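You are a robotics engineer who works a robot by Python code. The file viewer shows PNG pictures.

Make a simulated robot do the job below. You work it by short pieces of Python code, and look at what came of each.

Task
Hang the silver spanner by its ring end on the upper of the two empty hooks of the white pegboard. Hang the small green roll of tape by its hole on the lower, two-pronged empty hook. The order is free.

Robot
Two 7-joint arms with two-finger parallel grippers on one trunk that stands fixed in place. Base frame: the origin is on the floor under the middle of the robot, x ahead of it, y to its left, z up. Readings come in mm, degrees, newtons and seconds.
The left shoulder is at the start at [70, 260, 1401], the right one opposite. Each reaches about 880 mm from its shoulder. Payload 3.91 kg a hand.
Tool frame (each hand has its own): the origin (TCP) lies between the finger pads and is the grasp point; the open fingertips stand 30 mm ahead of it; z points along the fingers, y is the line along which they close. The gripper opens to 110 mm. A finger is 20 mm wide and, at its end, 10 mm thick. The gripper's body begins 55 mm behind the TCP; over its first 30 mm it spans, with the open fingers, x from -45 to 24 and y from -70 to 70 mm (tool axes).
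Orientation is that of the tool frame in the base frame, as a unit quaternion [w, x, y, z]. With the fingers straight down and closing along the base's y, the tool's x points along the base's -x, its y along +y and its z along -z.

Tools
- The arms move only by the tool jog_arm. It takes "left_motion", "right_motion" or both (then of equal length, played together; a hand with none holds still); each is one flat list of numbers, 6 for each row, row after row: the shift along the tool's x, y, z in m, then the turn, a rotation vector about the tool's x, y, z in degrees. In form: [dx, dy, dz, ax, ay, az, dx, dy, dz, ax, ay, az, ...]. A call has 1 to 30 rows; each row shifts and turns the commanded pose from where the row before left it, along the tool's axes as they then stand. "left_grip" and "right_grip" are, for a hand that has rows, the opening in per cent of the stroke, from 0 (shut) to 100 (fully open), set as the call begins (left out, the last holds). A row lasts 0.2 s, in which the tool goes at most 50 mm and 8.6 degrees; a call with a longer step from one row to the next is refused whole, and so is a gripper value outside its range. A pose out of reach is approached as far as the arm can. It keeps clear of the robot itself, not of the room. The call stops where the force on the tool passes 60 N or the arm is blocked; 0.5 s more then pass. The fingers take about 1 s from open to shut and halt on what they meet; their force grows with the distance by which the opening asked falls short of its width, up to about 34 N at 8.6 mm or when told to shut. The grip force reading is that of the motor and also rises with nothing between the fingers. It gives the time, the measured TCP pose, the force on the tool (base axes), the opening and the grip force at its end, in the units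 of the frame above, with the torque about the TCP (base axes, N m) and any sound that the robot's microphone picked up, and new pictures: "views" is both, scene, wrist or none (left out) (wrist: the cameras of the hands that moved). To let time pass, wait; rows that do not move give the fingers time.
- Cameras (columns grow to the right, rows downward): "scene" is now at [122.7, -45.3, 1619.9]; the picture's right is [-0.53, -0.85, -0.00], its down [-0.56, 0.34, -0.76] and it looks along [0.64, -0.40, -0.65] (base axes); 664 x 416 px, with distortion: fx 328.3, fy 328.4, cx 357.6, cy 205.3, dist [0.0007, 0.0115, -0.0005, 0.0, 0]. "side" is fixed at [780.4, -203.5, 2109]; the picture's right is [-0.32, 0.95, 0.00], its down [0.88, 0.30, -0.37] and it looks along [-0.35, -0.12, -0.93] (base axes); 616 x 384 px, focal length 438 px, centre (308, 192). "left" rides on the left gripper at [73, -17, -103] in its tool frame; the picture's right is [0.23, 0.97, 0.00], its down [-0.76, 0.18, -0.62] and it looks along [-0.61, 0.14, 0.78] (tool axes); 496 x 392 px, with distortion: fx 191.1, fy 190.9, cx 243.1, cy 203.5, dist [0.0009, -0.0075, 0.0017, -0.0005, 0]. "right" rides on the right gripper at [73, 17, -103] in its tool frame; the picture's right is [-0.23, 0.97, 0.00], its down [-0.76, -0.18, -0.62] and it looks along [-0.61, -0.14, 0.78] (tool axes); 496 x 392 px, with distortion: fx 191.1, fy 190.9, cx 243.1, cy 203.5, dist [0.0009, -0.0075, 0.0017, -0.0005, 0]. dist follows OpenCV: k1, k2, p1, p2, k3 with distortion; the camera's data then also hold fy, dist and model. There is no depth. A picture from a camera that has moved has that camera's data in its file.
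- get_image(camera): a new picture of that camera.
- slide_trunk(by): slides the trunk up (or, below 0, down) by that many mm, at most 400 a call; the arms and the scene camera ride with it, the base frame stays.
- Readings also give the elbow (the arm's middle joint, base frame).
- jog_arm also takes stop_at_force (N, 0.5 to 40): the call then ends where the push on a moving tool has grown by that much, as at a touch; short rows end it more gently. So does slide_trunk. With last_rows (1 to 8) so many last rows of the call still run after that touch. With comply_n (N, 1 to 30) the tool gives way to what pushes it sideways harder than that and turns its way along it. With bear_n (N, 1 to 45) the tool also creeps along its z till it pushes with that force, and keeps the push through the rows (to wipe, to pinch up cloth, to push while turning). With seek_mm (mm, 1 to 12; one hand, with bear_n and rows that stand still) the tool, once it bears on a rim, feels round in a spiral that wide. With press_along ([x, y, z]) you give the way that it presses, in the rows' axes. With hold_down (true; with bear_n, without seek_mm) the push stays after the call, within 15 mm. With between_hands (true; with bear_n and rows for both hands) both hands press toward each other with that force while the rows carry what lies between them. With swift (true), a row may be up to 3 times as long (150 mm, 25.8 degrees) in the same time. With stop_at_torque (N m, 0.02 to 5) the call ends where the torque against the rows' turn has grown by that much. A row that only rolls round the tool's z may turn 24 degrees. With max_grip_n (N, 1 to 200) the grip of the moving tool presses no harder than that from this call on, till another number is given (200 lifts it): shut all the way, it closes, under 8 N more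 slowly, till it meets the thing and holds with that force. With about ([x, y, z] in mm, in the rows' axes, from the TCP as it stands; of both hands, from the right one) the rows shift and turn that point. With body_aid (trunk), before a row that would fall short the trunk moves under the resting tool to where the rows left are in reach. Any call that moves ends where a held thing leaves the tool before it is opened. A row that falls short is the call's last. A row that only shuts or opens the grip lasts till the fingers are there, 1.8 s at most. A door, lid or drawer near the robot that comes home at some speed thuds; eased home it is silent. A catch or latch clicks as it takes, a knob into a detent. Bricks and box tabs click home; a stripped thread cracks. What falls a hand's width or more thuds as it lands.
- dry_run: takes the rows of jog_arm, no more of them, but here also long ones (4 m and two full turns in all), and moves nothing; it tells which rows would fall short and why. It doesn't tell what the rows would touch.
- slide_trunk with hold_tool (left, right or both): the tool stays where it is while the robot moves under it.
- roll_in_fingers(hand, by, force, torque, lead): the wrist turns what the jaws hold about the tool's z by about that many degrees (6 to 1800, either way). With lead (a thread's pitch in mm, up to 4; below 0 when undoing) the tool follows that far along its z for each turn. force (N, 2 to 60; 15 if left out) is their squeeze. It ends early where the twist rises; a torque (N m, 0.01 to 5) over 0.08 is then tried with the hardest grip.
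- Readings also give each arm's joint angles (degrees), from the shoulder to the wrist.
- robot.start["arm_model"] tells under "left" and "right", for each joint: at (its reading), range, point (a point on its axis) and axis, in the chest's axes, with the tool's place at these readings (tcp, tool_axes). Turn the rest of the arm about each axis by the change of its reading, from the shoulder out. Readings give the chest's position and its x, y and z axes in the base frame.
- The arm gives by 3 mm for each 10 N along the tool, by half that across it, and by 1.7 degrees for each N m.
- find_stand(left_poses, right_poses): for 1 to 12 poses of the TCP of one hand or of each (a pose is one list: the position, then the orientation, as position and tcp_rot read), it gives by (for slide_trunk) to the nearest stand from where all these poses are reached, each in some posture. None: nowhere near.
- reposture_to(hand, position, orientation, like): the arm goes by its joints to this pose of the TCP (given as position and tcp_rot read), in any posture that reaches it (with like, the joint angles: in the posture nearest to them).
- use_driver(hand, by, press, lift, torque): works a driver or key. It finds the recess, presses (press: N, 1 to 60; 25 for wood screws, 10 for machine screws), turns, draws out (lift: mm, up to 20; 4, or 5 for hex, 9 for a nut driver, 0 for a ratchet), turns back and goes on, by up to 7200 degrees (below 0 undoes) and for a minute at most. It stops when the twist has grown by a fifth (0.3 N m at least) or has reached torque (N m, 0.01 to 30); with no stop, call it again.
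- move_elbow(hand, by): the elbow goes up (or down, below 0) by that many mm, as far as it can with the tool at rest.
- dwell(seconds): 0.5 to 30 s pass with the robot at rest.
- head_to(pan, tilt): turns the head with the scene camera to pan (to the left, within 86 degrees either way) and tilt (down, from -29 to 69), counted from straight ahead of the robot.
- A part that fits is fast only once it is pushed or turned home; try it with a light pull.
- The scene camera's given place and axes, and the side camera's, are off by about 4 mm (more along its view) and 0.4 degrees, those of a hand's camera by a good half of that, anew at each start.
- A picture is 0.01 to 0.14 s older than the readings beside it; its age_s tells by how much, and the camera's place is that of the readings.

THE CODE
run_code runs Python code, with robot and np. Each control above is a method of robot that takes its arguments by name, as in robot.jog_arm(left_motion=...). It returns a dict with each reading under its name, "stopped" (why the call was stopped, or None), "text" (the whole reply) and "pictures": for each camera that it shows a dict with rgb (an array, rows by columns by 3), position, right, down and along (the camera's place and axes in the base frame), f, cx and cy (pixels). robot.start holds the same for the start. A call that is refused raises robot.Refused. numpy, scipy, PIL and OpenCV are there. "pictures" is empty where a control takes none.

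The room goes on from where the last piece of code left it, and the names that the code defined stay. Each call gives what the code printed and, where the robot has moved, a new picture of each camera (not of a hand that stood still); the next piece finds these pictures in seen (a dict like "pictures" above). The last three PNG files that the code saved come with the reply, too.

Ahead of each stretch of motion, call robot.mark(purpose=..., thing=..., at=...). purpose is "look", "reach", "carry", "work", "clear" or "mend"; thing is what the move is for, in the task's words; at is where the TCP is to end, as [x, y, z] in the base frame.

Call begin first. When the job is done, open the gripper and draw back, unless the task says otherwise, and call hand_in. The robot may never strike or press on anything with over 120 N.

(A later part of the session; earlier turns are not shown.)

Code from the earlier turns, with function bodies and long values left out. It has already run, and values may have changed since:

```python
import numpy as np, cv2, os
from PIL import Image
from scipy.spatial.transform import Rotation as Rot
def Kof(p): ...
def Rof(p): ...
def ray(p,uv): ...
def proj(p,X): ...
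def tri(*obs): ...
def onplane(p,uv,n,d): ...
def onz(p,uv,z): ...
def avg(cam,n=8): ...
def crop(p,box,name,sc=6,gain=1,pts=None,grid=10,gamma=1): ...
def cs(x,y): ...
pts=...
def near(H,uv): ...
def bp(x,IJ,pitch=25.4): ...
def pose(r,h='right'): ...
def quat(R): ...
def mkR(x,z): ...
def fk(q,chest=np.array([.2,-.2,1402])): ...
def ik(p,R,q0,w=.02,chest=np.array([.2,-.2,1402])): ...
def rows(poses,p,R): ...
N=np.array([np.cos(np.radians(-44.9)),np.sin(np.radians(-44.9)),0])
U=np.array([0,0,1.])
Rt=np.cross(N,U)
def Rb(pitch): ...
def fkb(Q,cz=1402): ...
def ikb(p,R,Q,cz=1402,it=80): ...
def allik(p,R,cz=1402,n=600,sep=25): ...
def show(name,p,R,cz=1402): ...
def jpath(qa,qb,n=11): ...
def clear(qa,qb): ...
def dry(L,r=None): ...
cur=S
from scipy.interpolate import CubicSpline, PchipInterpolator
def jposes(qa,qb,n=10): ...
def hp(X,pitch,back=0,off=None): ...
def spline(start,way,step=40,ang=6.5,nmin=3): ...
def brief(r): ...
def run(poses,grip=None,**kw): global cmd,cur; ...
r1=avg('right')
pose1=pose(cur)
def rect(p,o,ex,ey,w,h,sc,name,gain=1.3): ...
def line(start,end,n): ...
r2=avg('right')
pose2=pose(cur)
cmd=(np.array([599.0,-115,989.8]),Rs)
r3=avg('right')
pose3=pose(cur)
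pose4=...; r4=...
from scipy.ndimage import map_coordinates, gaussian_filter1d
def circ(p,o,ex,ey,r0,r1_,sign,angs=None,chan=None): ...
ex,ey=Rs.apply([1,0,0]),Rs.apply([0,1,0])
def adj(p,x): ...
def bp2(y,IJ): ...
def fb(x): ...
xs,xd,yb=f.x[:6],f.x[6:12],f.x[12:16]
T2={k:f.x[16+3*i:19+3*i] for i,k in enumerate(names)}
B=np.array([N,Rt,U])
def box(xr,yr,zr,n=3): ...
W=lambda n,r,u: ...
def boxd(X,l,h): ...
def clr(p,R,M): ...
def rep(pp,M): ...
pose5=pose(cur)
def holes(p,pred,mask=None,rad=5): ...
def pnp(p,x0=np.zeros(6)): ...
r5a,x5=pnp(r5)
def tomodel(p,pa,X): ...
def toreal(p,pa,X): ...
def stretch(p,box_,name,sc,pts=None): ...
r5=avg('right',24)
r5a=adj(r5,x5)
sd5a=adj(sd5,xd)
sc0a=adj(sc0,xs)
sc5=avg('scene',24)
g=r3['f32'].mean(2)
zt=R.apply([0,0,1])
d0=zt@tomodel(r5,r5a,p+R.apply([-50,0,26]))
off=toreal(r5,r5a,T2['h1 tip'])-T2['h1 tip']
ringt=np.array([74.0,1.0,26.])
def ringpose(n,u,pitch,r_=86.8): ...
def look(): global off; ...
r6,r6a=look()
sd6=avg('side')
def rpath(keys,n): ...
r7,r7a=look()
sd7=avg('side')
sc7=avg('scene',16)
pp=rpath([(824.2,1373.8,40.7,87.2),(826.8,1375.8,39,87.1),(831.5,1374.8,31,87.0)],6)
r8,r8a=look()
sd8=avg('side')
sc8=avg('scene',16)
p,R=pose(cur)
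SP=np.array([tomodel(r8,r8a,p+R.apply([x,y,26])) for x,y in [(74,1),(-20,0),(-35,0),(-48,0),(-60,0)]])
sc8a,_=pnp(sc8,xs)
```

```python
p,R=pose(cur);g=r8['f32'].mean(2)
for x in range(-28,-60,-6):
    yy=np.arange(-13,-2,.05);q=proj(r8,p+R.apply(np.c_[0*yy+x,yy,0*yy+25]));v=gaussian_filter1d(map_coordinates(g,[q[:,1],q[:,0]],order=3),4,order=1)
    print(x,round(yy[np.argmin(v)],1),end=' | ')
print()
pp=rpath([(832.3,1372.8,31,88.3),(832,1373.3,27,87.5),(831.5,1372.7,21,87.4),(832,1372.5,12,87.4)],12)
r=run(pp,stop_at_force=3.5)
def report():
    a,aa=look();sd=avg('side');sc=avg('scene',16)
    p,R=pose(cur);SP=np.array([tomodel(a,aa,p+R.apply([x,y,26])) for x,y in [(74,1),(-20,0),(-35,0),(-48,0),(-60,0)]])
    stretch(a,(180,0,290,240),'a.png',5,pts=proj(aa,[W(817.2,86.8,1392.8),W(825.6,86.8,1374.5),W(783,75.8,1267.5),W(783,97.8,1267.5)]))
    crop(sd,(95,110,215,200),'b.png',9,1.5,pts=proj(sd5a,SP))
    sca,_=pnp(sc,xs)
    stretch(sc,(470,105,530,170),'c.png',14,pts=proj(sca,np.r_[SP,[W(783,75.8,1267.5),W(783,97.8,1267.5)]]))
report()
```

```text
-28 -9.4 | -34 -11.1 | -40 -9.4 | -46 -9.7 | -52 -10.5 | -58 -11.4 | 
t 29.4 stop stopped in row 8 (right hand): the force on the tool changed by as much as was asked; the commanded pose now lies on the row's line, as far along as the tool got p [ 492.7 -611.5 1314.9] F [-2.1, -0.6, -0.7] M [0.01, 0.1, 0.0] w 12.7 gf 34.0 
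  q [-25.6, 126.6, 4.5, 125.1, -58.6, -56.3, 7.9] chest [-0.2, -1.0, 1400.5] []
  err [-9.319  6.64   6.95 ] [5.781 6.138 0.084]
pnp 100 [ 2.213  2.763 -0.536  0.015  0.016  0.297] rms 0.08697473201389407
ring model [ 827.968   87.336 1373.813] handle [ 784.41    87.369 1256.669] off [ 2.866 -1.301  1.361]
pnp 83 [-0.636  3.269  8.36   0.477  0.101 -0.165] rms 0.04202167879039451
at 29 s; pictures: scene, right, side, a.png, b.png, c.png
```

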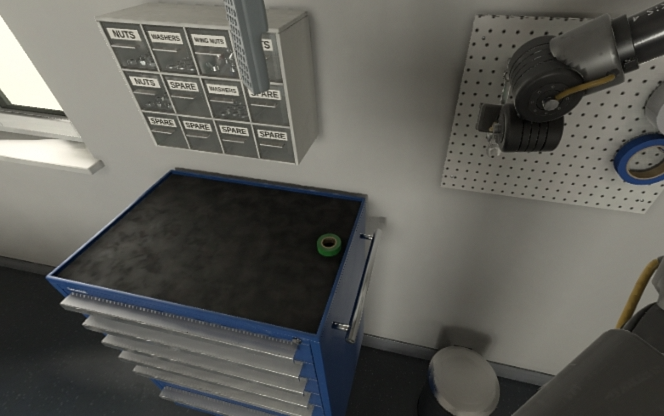

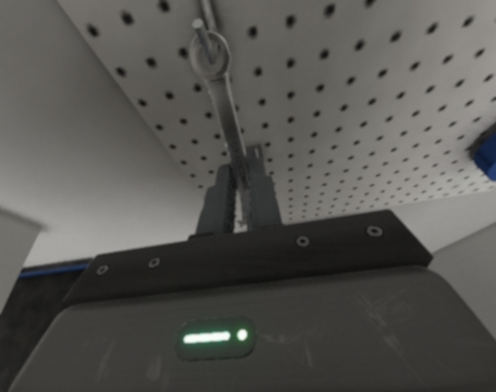

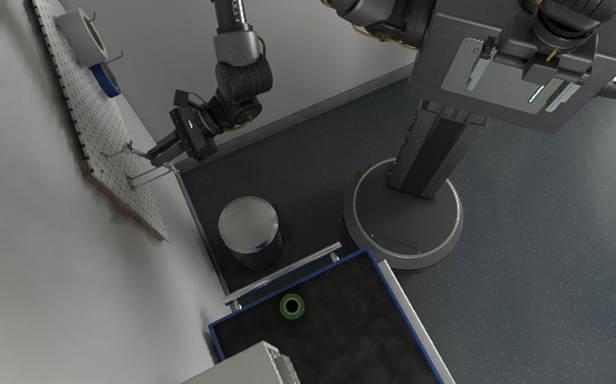

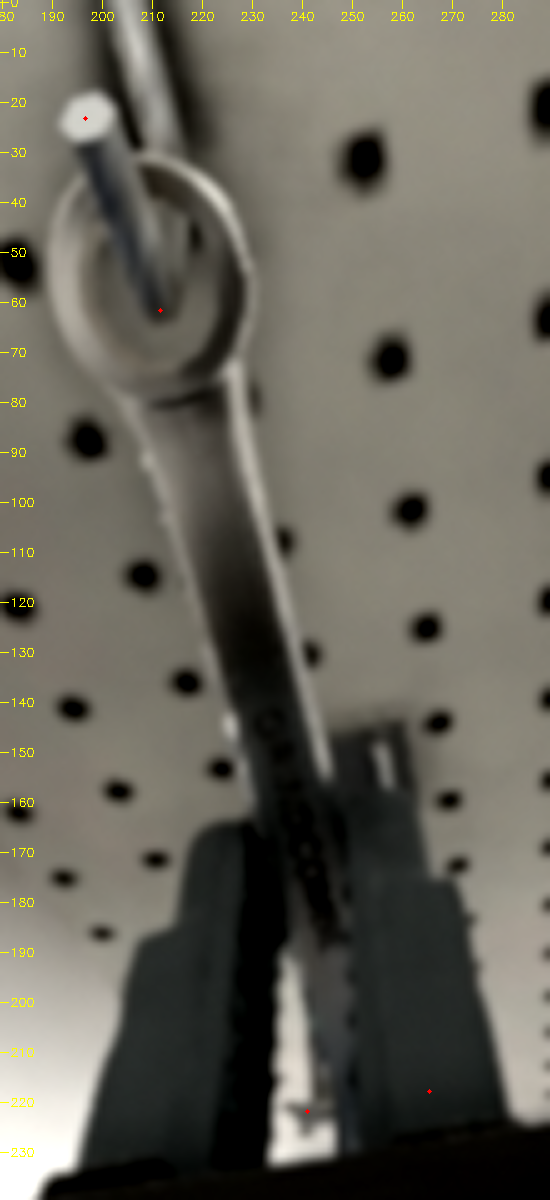

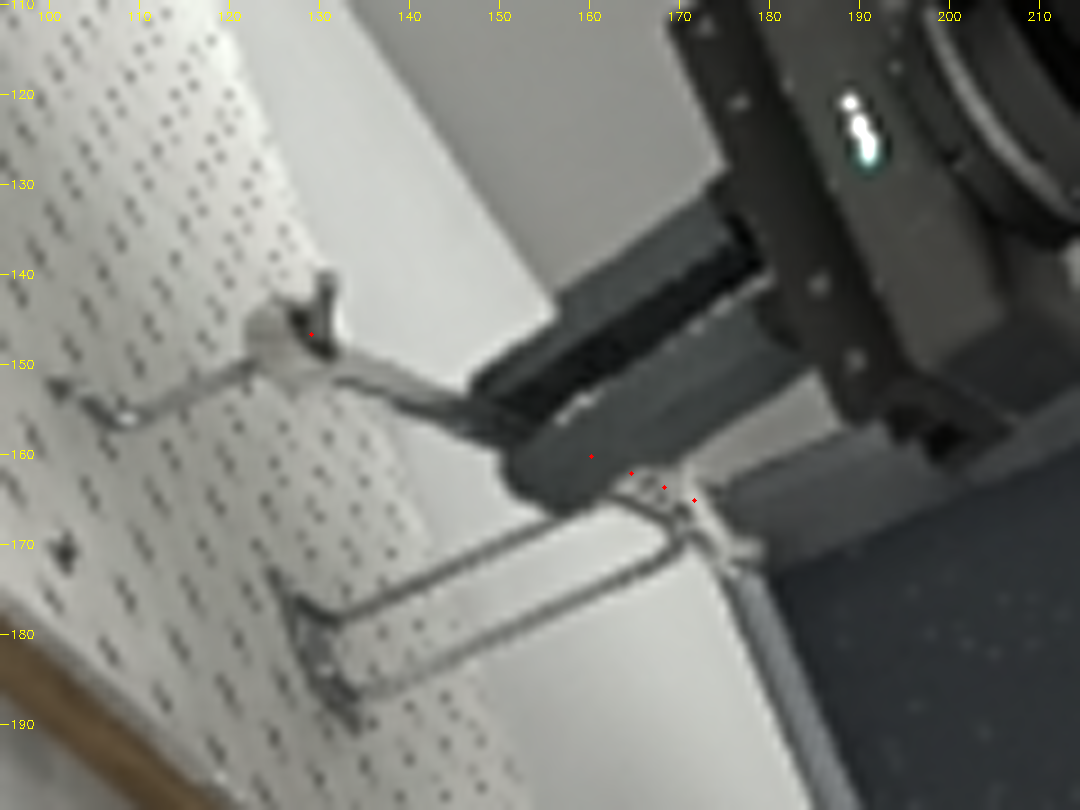

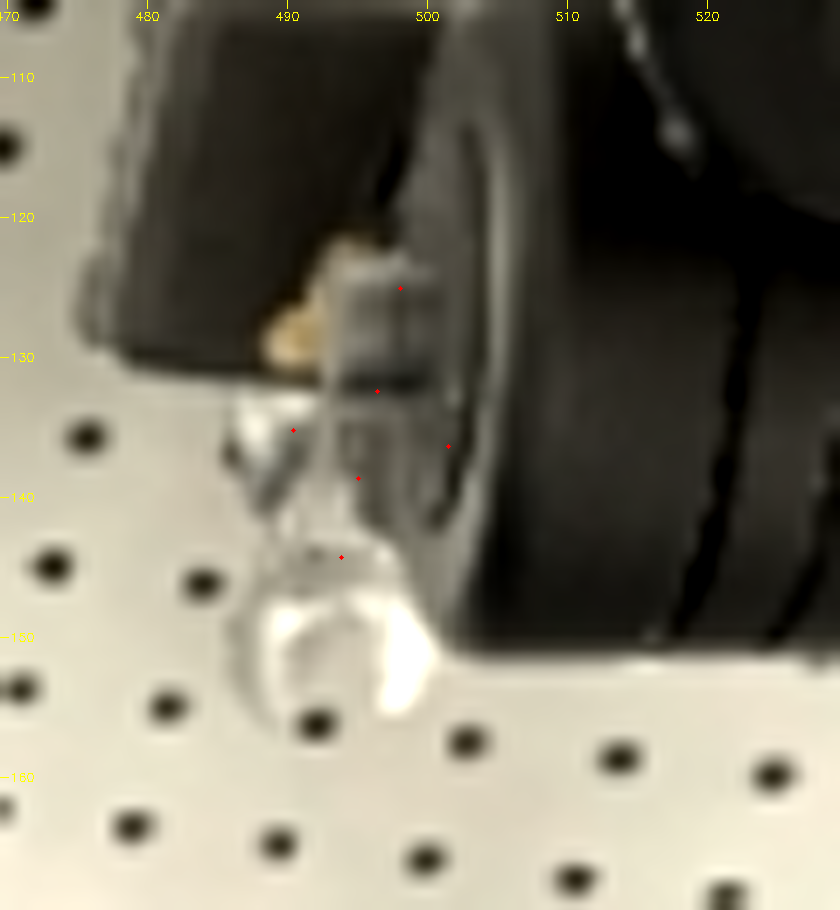

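```python
pp=rpath([(828,1373.8,20.4,87.35),(830,1373.3,20.6,88.6),(831,1372.5,18,88.6),(832,1372.3,12,88.6)],10)
r=run(pp,stop_at_force=4.5)
print('F',B@np.array(r['right_contact_force']))
report()
```

```text
t 30.6 stop stopped in row 4 (right hand): the force on the tool changed by as much as was asked; the commanded pose now lies on the row's line, as far along as the tool got p [ 493.6 -613.6 1315.4] F [-1.8, 1.0, -4.2] M [0.03, 0.15, -0.02] w 12.7 gf 33.9 
  q [-25.7, 126.2, 4.5, 124.8, -58.1, -56.7, 7.2] chest [-0.2, -0.7, 1400.5] []
  err [-7.94   8.026  8.716] [ 5.766  5.721 -0.128]
F [-1.981  0.562 -4.2  ]
pnp 100 [ 1.287  0.906 -0.438  0.067  0.032  0.307] rms 0.08804374979758525
ring model [ 831.437   88.009 1375.508] handle [ 788.405   87.313 1258.175] off [ 1.191 -0.637  0.429]
pnp 83 [-0.774  3.092  8.424  0.483  0.104 -0.167] rms 0.04259062151066011
at 31 s; pictures: scene, side, a.png, b.png, c.png
```

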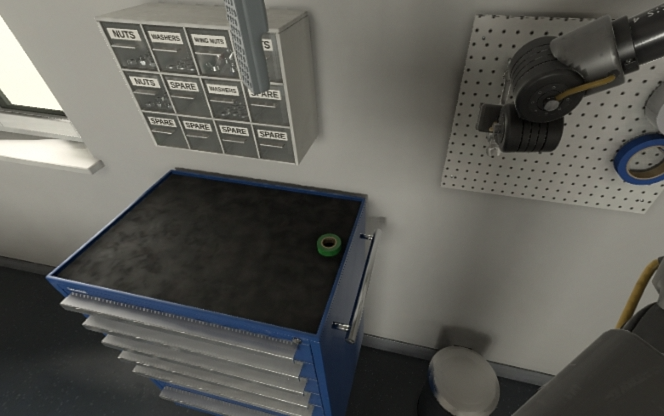

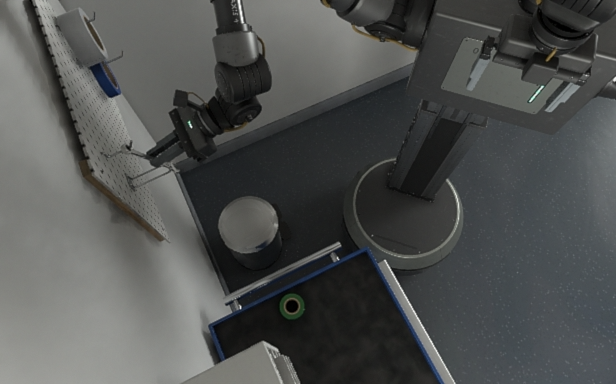

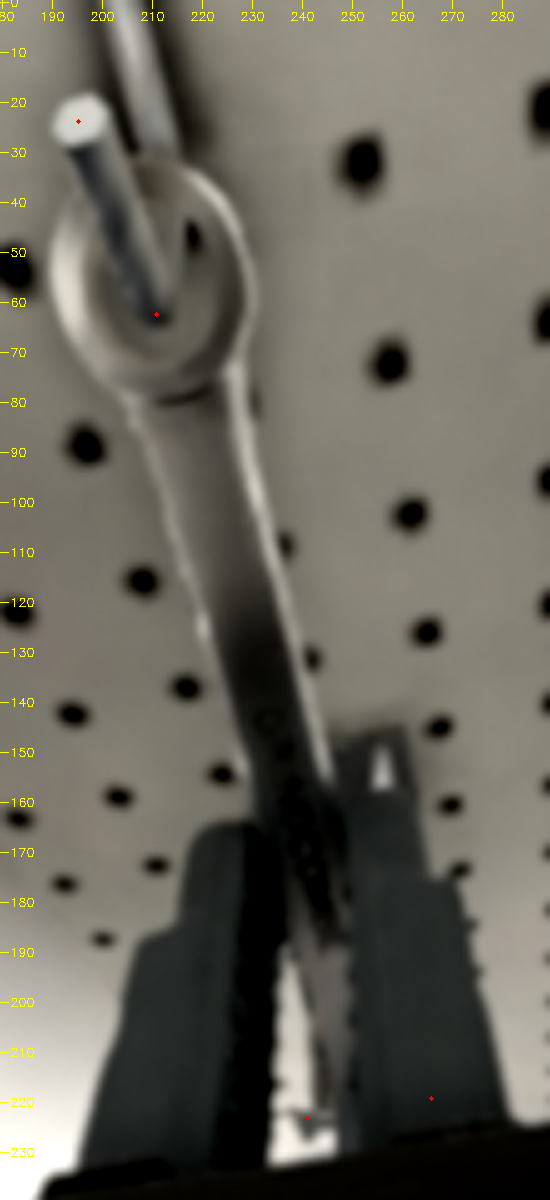

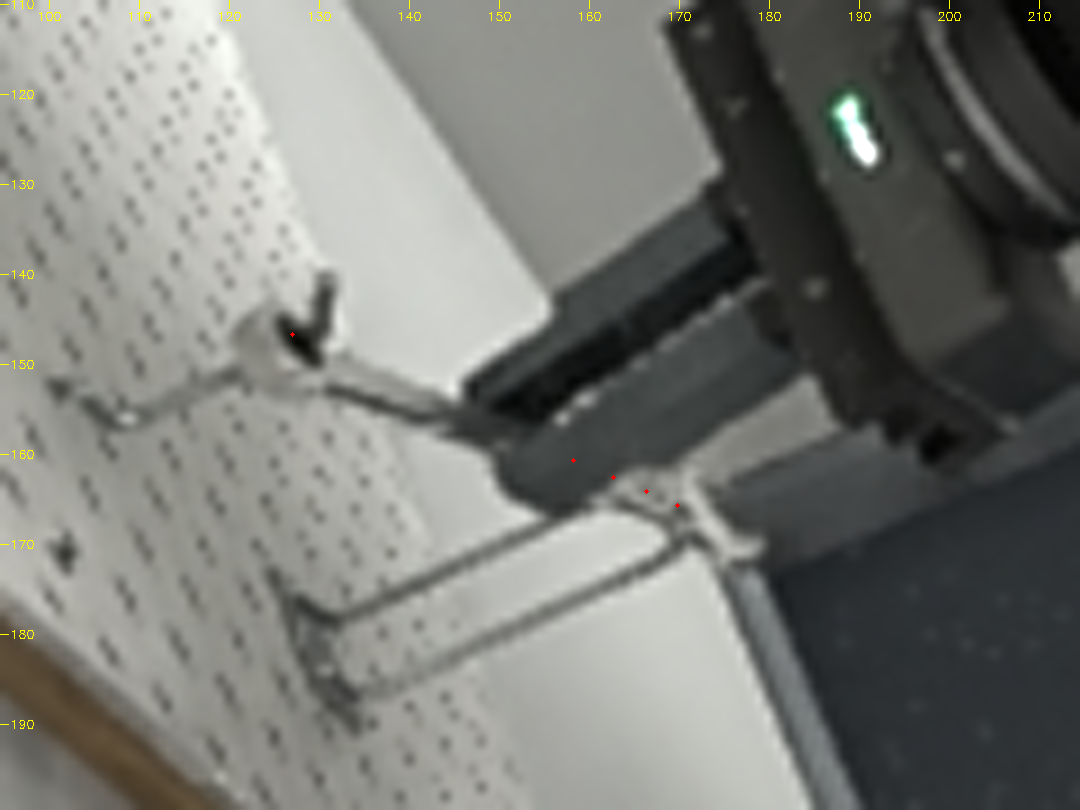

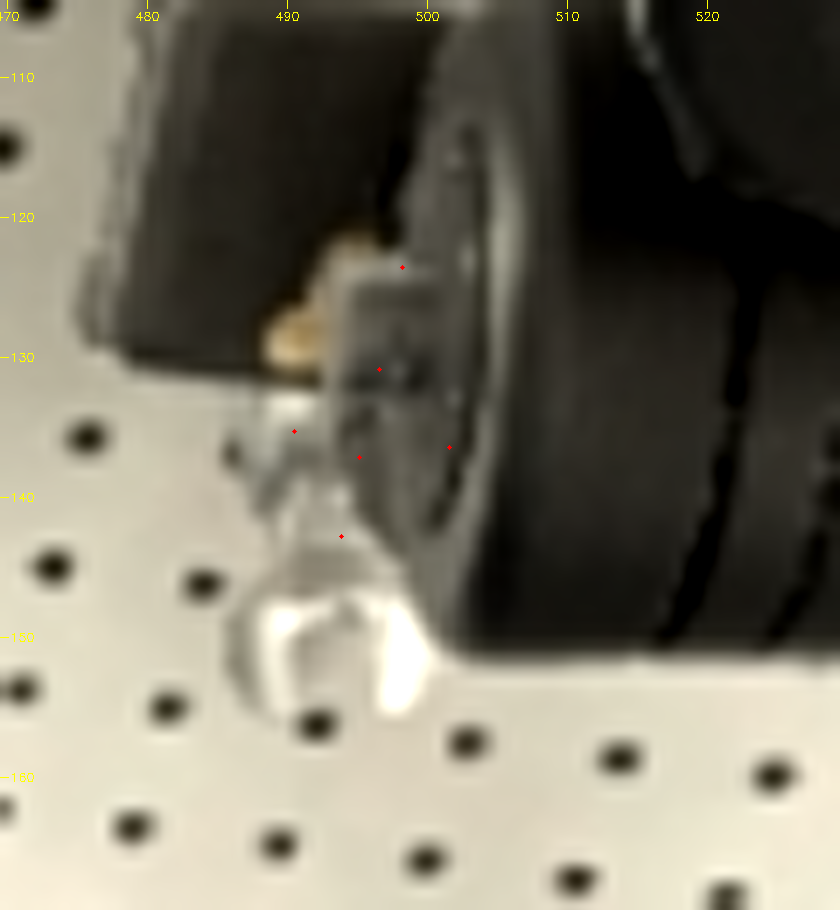

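```python
def t2m(aa,t):
    X=pose4[0]+pose4[1].apply(t);return tomodel(r4,aa,X)
for nm,a,ps_ in [('r1',r1,pose1),('r2',r2,pose2),('r3',r3,pose3),('r4',r4,pose4),('r5',r5,pose5)]:
    print(nm,ps_[1].inv().apply(a['position']-ps_[0]))
r9=avg('right',32);r9a,_=pnp(r9,x5);p,R=pose(cur);print(R.inv().apply(r9['position']-p))
for nm,aa in [('r5',r5a),('r6',r6a),('r7',r7a),('r8',r8a),('r9',r9a)]:
    print(nm,B@t2m(aa,ringt),B@t2m(aa,[-51,0,26]))
X,e=tri((r5a,(217.3,53.2)),(r7a,(200.2,33.2)),(r8a,(199.3,35.4)),(r9a,(195.6,23.3)),(sc0a,pts['h1 tip'][0]));print('tip',B@X,e)
print('tip dia',circ(r9a,X,Rt,Rb(65).apply([1,0,0]),1,4,-1,np.arange(0,360,15)))
o=circ(r9a,t2m(r9a,[74,1,22]),R.apply([1,0,0]),R.apply([0,1,0]),8.5,13,-1,np.r_[np.arange(-125,-60,8),np.arange(30,125,8)]);print(o)
sd9=avg('side',24);sd9a=adj(sd9,xd)
rect(sd5a,W(825,75.3,1255),-N,-U,110,50,10,'c.png',1.6)
stretch(r9,(215,180,275,240),'a.png',14,pts=proj(r9a,[W(783,75.8,1267.5),W(790.5,75.8,1251)]))
rect(r2,np.array([604.3,-186.7,965.5])-ex*120,ex,ey,60,40,16,'t0.png',1.0);rect(r1,np.array([604.3,-186.7,965.5])-ex*120,ex,ey,60,40,16,'t1.png',1.0)
Image.fromarray(np.vstack([np.array(Image.open('t%d.png'%i)) for i in range(2)])).save('b.png');os.remove('t0.png');os.remove('t1.png')
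```

```text
r1 [  71.916   17.904 -102.172]
r2 [  72.564   18.567 -103.568]
r3 [  72.187   18.422 -102.07 ]
r4 [  72.19    18.424 -102.87 ]
r5 [  71.866   16.975 -101.998]
pnp 100 [ 1.288  0.905 -0.439  0.068  0.032  0.307] rms 0.08825445119382365
[  71.489   17.509 -103.148]
r5 [ 790.246   87.487 1424.414] [ 691.405   86.999 1347.887]
r6 [ 814.671   84.416 1399.981] [ 712.457   84.041 1328.02 ]
r7 [ 824.379   86.525 1374.93 ] [ 742.919   86.107 1280.115]
r8 [ 831.8     86.321 1374.987] [ 767.626   85.849 1267.715]
r9 [ 830.88    86.959 1374.849] [ 787.777   86.563 1257.529]
tip [ 817.114   86.892 1392.857] [[-0.0, -0.4], [-0.1, 0.3], [-0.2, 0.4], [-0.2, 0.2], [0.1, -0.0]]
tip dia (array([ 517.298, -638.424, 1392.835]), np.float64(4.72), np.float64(0.2))
(array([ 524.321, -645.656, 1376.293]), np.float64(21.16), np.float64(0.41))
at 31 s; pictures: c.png, a.png, b.png
```

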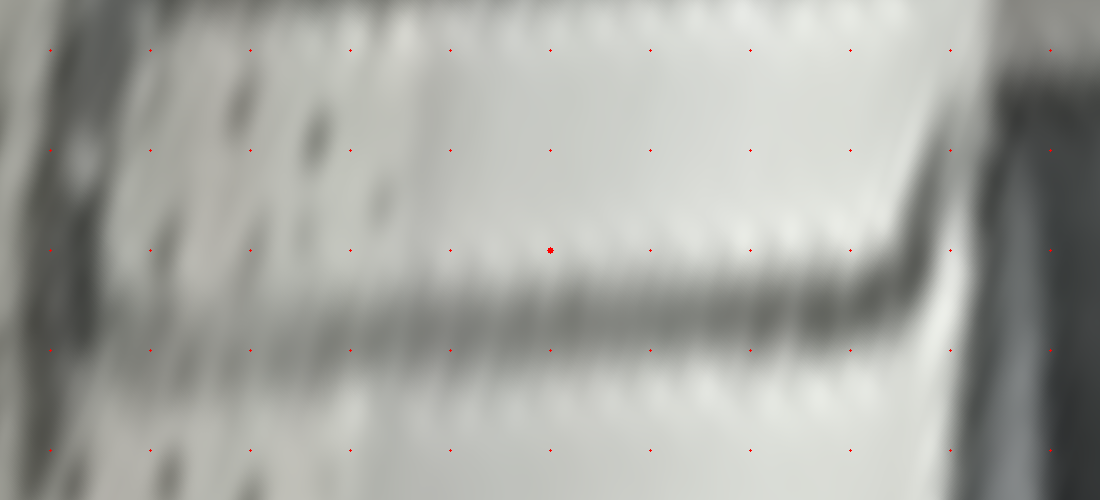

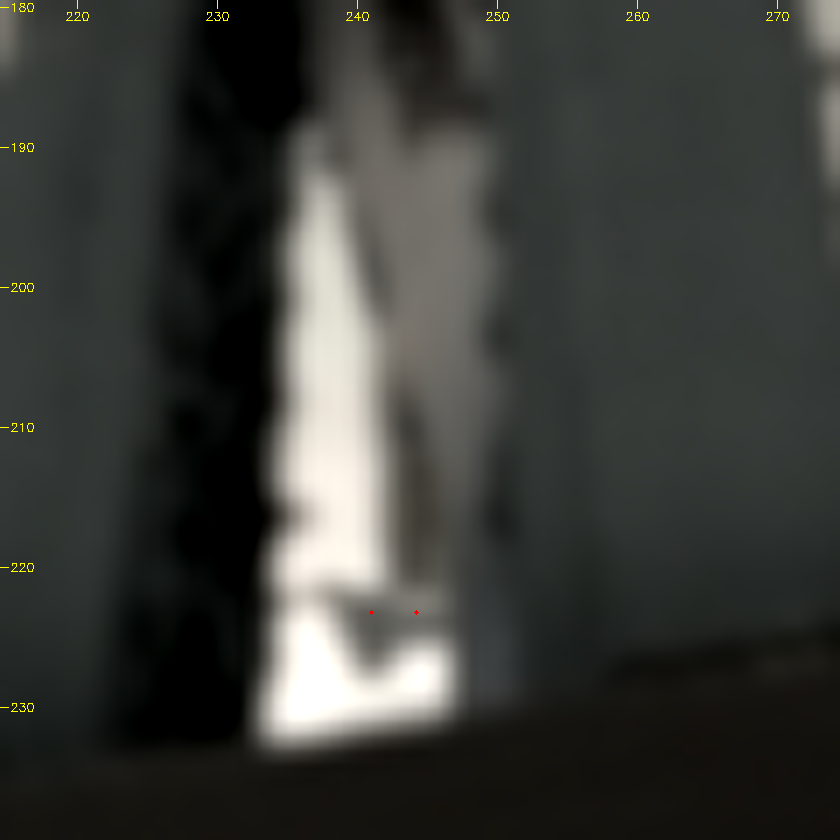

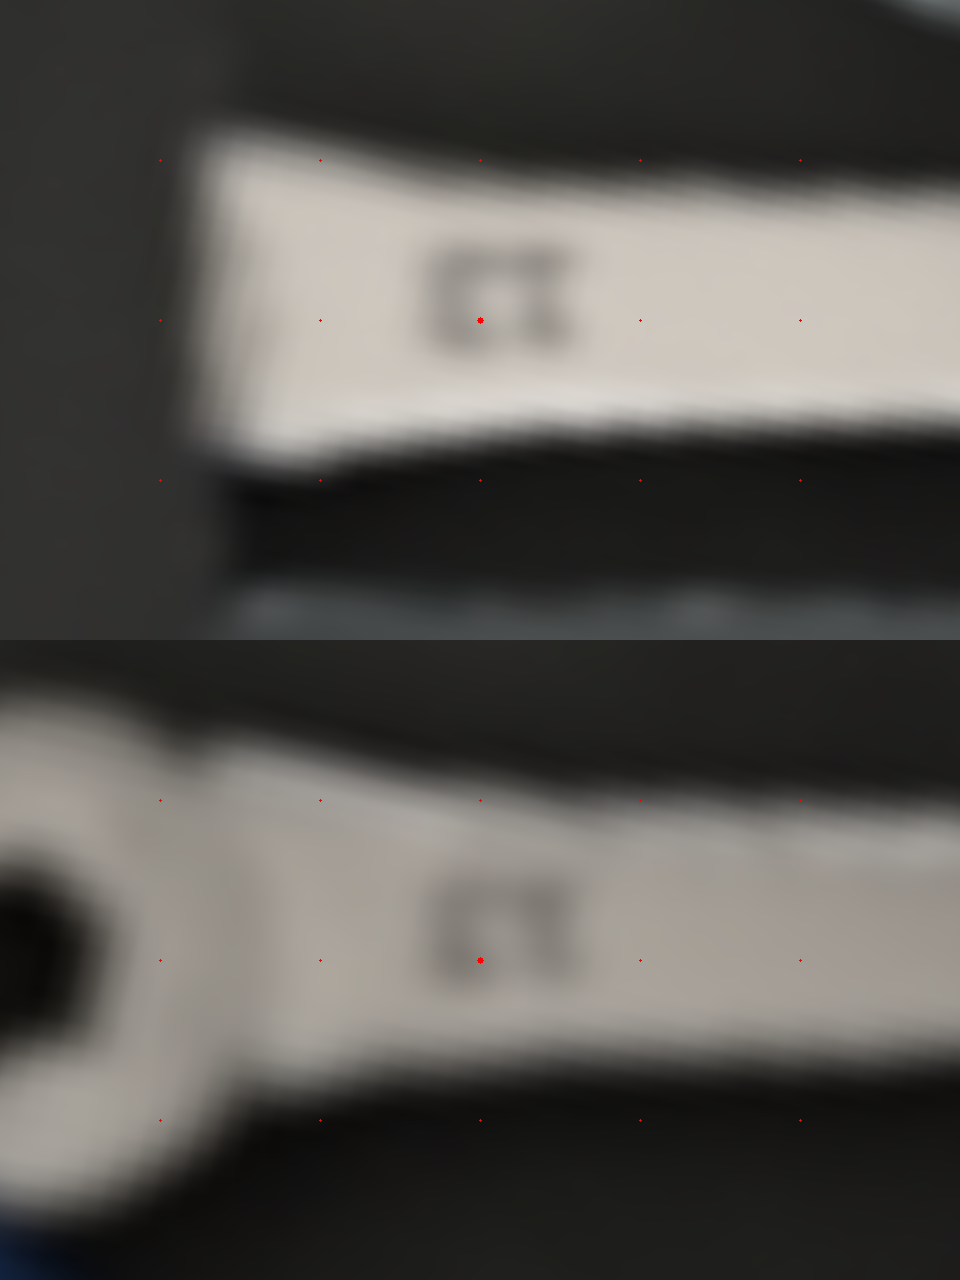

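```python
def mpose(aa):
    return t2m(aa,[0,0,0]),Rot.from_matrix(Rof(aa).T@Rof(r4)@pose4[1].as_matrix())
def look(ft=None):
    global mp,cmd0
    a=avg('right',16);aa,x=pnp(a,x5);mp=mpose(aa);cmd0=cmd
    z=B@mp[1].apply([0,0,1]);y=B@mp[1].apply([0,1,0])
    print('feature',B@t2m(aa,ringt),'handle',B@t2m(aa,[-51,0,26]),'pitch %.1f yaw %.1f roll %.1f'%(np.degrees(np.arctan2(-z[2],z[0])),np.degrees(-y[0]),np.degrees(y[2])));return a,aa
def ringpose(n,u,pitch,r_=86.8):
    Rm=Rb(pitch);Rc=cmd0[1]*mp[1].inv()*Rm
    X=cmd0[0]+cmd0[1].apply(ringt)+W(n,r_,u)-mp[0]-mp[1].apply(ringt)
    return X-Rc.apply(ringt),Rc
def force():
    r=robot.dwell(seconds=.5);print('meanF',B@np.array(r['right_contact_force']),'M',B@np.array(r['right_torque']))
look()
pp=rpath([(830.9,1374.85,20.2,86.96),(829.6,1371.2,20.0,87.5)],3)
r=run(pp,stop_at_force=8)
print('F',B@np.array(r['right_contact_force']),B@np.array(r['right_torque']))
a,aa=look()
stretch(a,(180,0,290,240),'a.png',5)
```

```text
pnp 100 [ 1.291  0.908 -0.44   0.067  0.033  0.307] rms 0.08802007447557168
feature [ 830.877   86.961 1374.849] handle [ 787.775   86.564 1257.529] pitch 20.2 yaw -0.3 roll 0.2
t 31.5 stop None p [ 492.8 -611.2 1315.5] F [-4.1, -1.3, 2.4] M [-0.09, 0.15, 0.01] w 12.7 gf 34.1 
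  q [-26.5, 126.6, 4.5, 125.2, -58.8, -58.3, 9.0] chest [-0.2, -0.8, 1400.6] []
  err [0.046 1.704 3.901] [-0.616 -0.419  0.528]
F [-1.987  3.815  2.4  ] [-0.17  -0.043  0.01 ]
pnp 100 [ 2.241  0.841 -0.106  0.12  -0.027  0.295] rms 0.09143797801930041
feature [ 828.69    87.097 1375.614] handle [ 787.718   86.57  1257.523] pitch 19.1 yaw -0.3 roll 0.1
at 32 s; pictures: scene, side, a.png
```

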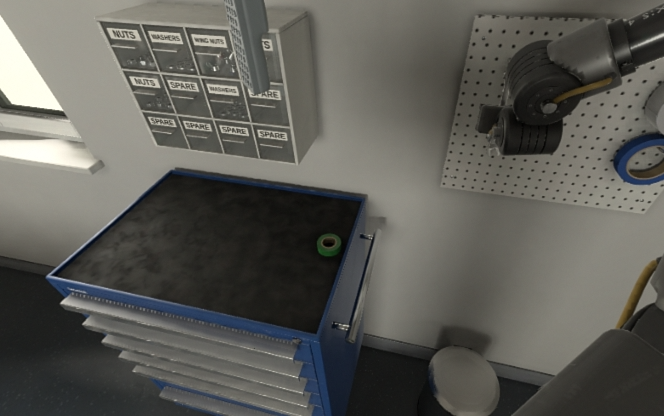

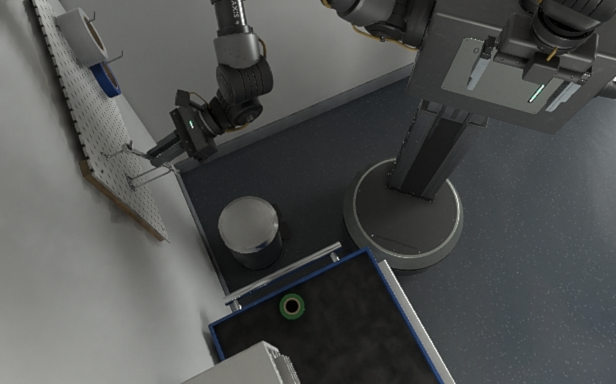

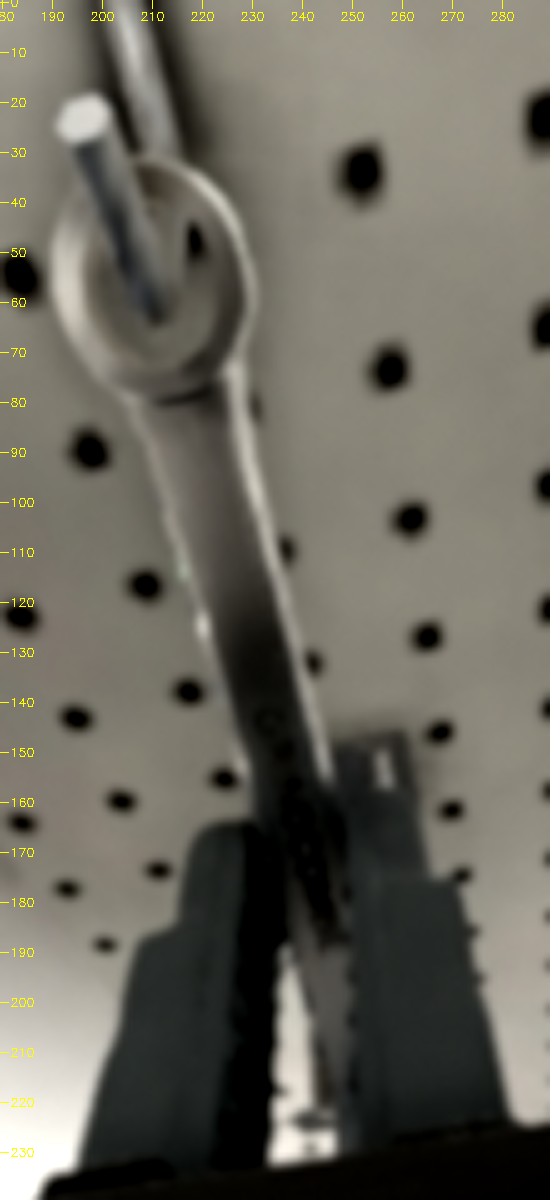

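```python
d=1.6*Rt-3.0*Rb(19).apply([1,0,0])+0.5*N
r=run(line(cmd,(cmd[0]+d,cmd[1]),3),stop_at_force=7)
print('F',B@np.array(r['right_contact_force']),B@np.array(r['right_torque']))
a,aa=look()
stretch(a,(180,0,290,240),'a.png',5)
```

```text
t 32.5 stop None p [ 493.  -612.3 1311.6] F [1.3, 0.0, 3.4] M [-0.07, -0.09, 0.02] w 12.7 gf 34.0 
  q [-26.6, 125.7, 4.2, 125.2, -58.1, -59.5, 8.2] chest [0.1, -0.6, 1401.7] []
  err [1.713 1.401 2.838] [-0.704 -0.8    0.384]
F [ 0.921 -0.918  3.4  ] [0.014 0.113 0.02 ]
pnp 98 [ 0.186  1.088 -1.256  0.123  0.041  0.372] rms 0.08704884515547946
feature [ 828.392   87.669 1372.776] handle [ 788.225   86.714 1254.406] pitch 18.7 yaw -0.4 roll -0.1
at 33 s; pictures: scene, right, side, a.png
```

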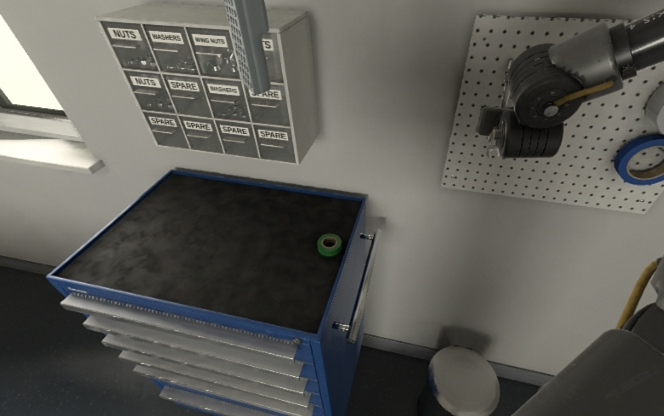

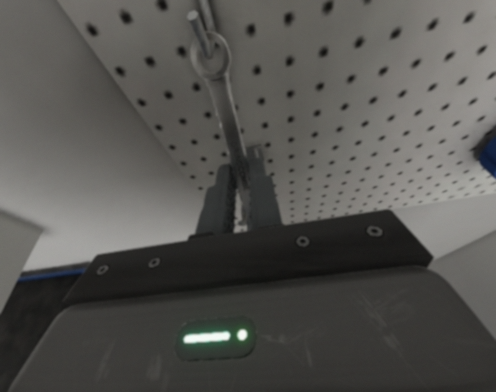

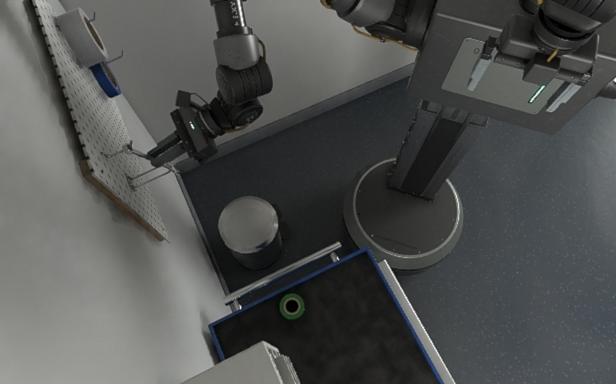

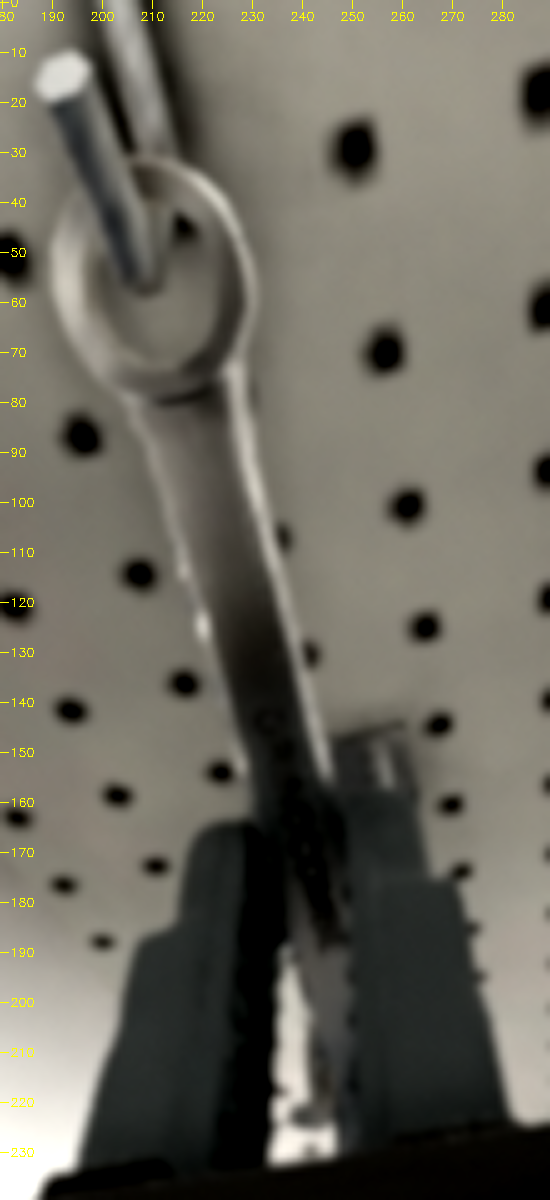

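```python
def rel(dn,dr,du,dpitch,n):
    X=cmd[0]+cmd[1].apply(ringt);out=[]
    for t in np.linspace(0,1,n+1)[1:]:
        Rc=Rb(dpitch*t)*Rb(0).inv()*cmd[1];out.append((X+t*W(dn,dr,du)-Rc.apply(ringt),Rc))
    return out
r=run(rel(0.5,-.2,0.3,-8,8),stop_at_force=6)
print('F',B@np.array(r['right_contact_force']),B@np.array(r['right_torque']))
def report():
    a,aa=look();sd=avg('side')
    SP=np.array([t2m(aa,[x,y,26]) for x,y in [(74,1),(-20,0),(-35,0),(-48,0),(-60,0)]])
    stretch(a,(180,0,290,240),'a.png',5)
    crop(sd,(95,110,215,200),'b.png',9,1.5,pts=proj(sd5a,SP))
report()
```

```text
t 33.9 stop stopped in row 4 (right hand): the force on the tool changed by as much as was asked; the commanded pose now lies on the row's line, as far along as the tool got p [ 493.2 -611.8 1309.7] F [-1.2, 1.2, 2.0] M [-0.09, 0.05, -0.01] w 12.7 gf 33.7 
  q [-29.1, 126.4, 4.4, 125.5, -59.0, -63.2, 11.2] chest [-0.6, -0.4, 1401.2] []
  err [-4.907  8.414  6.962] [3.287 3.062 0.554]
F [-1.697 -0.003  2.   ] [-0.099  0.028 -0.01 ]
pnp 99 [ 2.135  0.625 -1.427  0.069  0.115  0.379] rms 0.09169107954693603
feature [ 825.322   87.767 1372.951] handle [ 790.125   86.61  1253.011] pitch 16.3 yaw -0.5 roll -0.2
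at 34 s; pictures: scene, side, a.png, b.png
```

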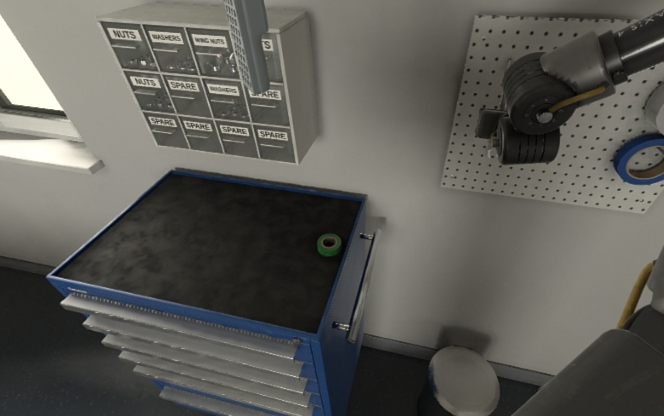

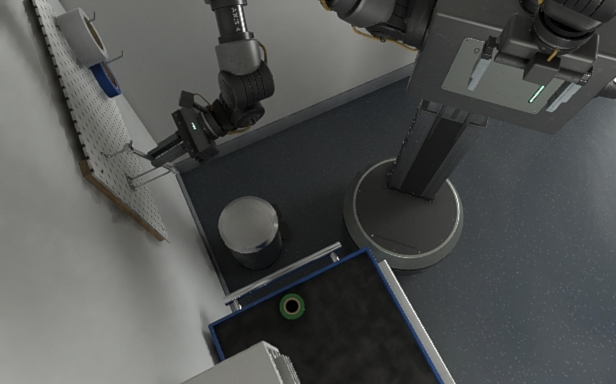

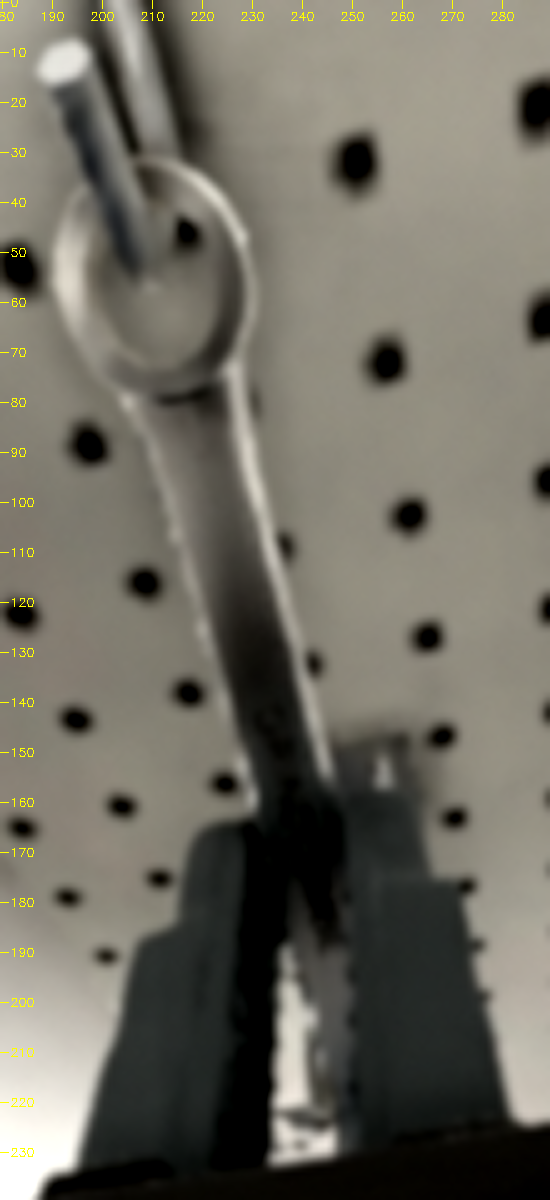

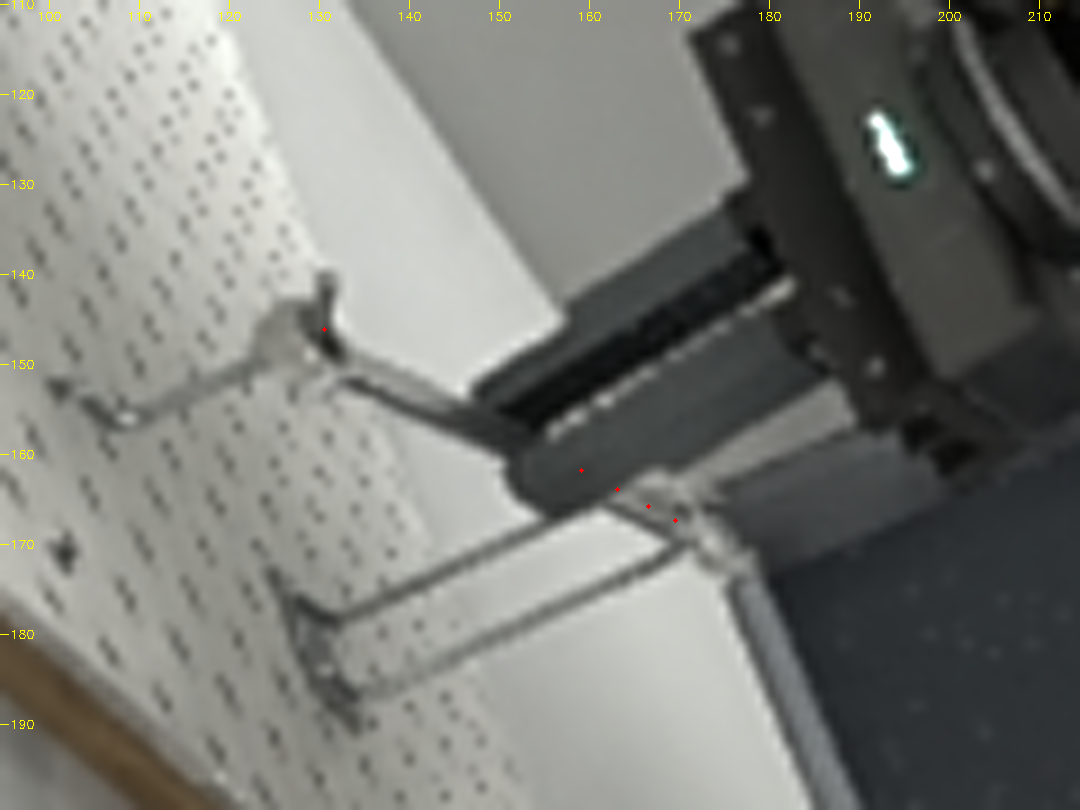

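```python
r=run(rel(5,0,-3.3,0,6),stop_at_force=7)
print('F',B@np.array(r['right_contact_force']),B@np.array(r['right_torque']))
report()
```

```text
t 35.5 stop stopped in row 5 (right hand): the force on the tool changed by as much as was asked; the commanded pose now lies on the row's line, as far along as the tool got p [ 493.1 -611.5 1309.4] F [-1.1, 2.8, 4.6] M [0.0, 0.1, 0.04] w 12.7 gf 34.2 
  q [-29.9, 126.9, 4.6, 125.4, -59.8, -63.7, 12.6] chest [-0.7, 0.7, 1401.2] []
  err [-3.642  3.829  3.   ] [-0.416 -0.349 -0.071]
F [-2.756 -1.207  4.6  ] [-0.071 -0.071  0.04 ]
pnp 98 [ 2.444  0.181 -0.718  0.094 -0.032  0.294] rms 0.09327569322865416
feature [ 824.623   87.749 1372.96 ] handle [ 790.328   86.641 1252.762] pitch 15.9 yaw -0.3 roll -0.1
at 35 s; pictures: scene, side, a.png, b.png
```

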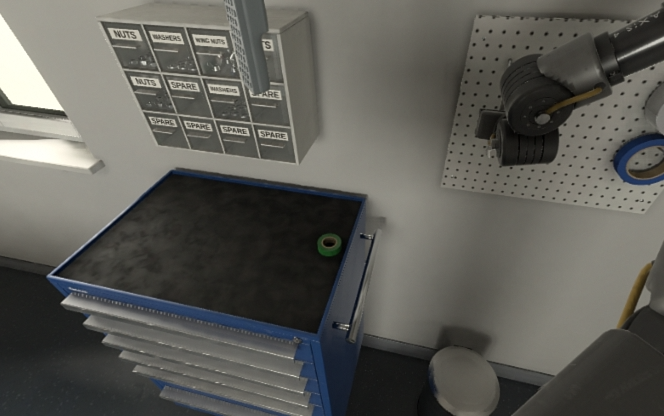

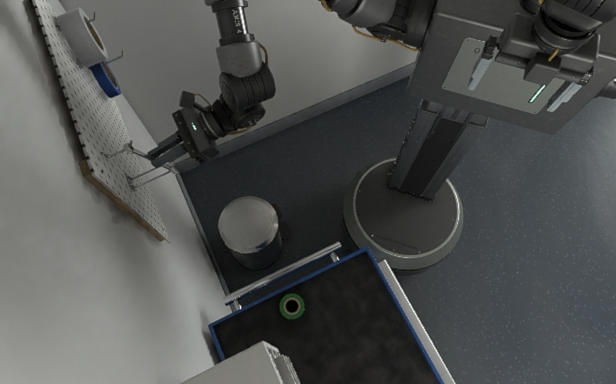

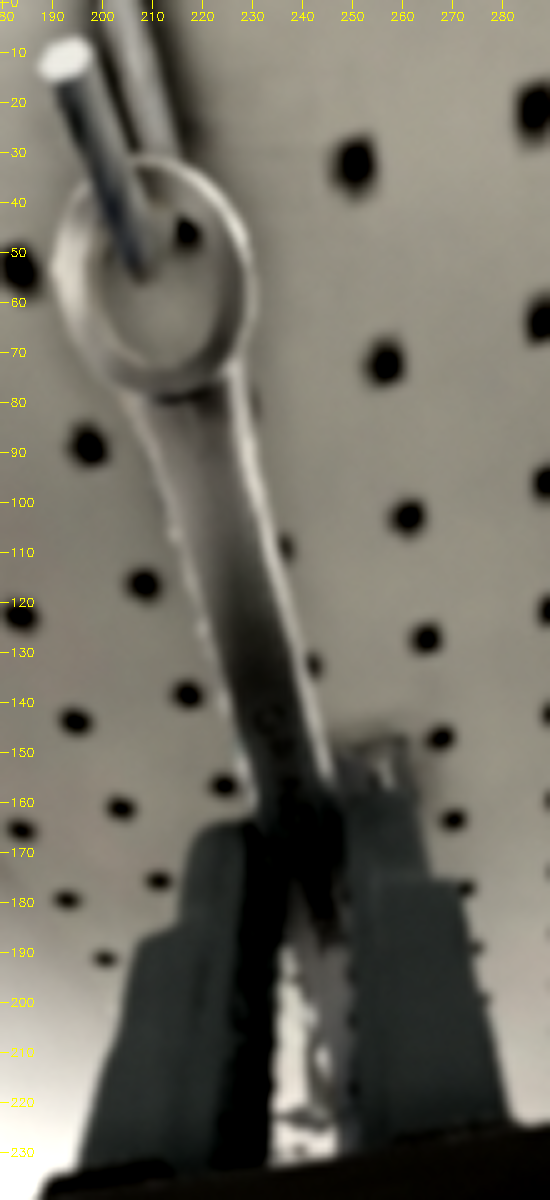

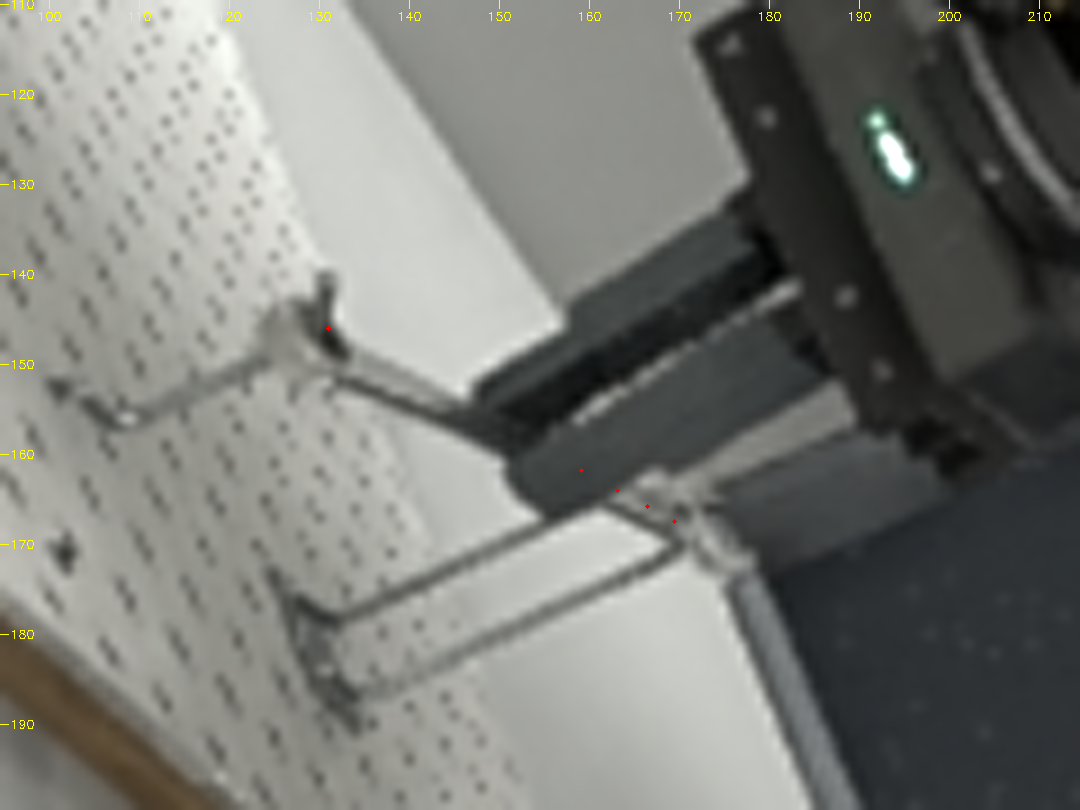

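```python
def relp(start,pt,dn,dr,du,dpitch,n,twist=0):
    pt=np.array(pt,float);X=start[0]+start[1].apply(pt);out=[]
    for t in np.linspace(0,1,n+1)[1:]:
        Rc=Rb(dpitch*t)*Rb(0).inv()*start[1]*Rot.from_euler('x',twist*t,degrees=True);out.append((X+t*W(dn,dr,du)-Rc.apply(pt),Rc))
    return out
pp=relp(cmd,[-51,0,26],-2,-.3,1.2,3.3,4)
pp+=relp(pp[-1],[-51,0,26],-.5,0,-2.8,0,3)
r=run(pp,stop_at_force=9)
print('F',B@np.array(r['right_contact_force']),B@np.array(r['right_torque']))
report()
```

```text
t 37.1 stop None p [ 492.9 -613.1 1309.9] F [-3.4, 1.7, 5.5] M [-0.02, 0.11, 0.03] w 12.7 gf 34.1 
  q [-27.1, 125.8, 4.6, 124.7, -57.8, -59.0, 7.9] chest [-1.2, 0.4, 1401.3] []
  err [-0.944 -1.282  1.558] [-0.081 -0.065 -0.1  ]
F [-3.608  1.196  5.5  ] [-0.092 -0.064  0.03 ]
pnp 97 [ 1.642  1.649 -0.747  0.063  0.043  0.314] rms 0.08929713325948509
feature [ 829.018   87.723 1371.665] handle [ 788.29    86.574 1253.496] pitch 19.0 yaw -0.2 roll -0.1
at 37 s; pictures: scene, right, side, a.png, b.png
```

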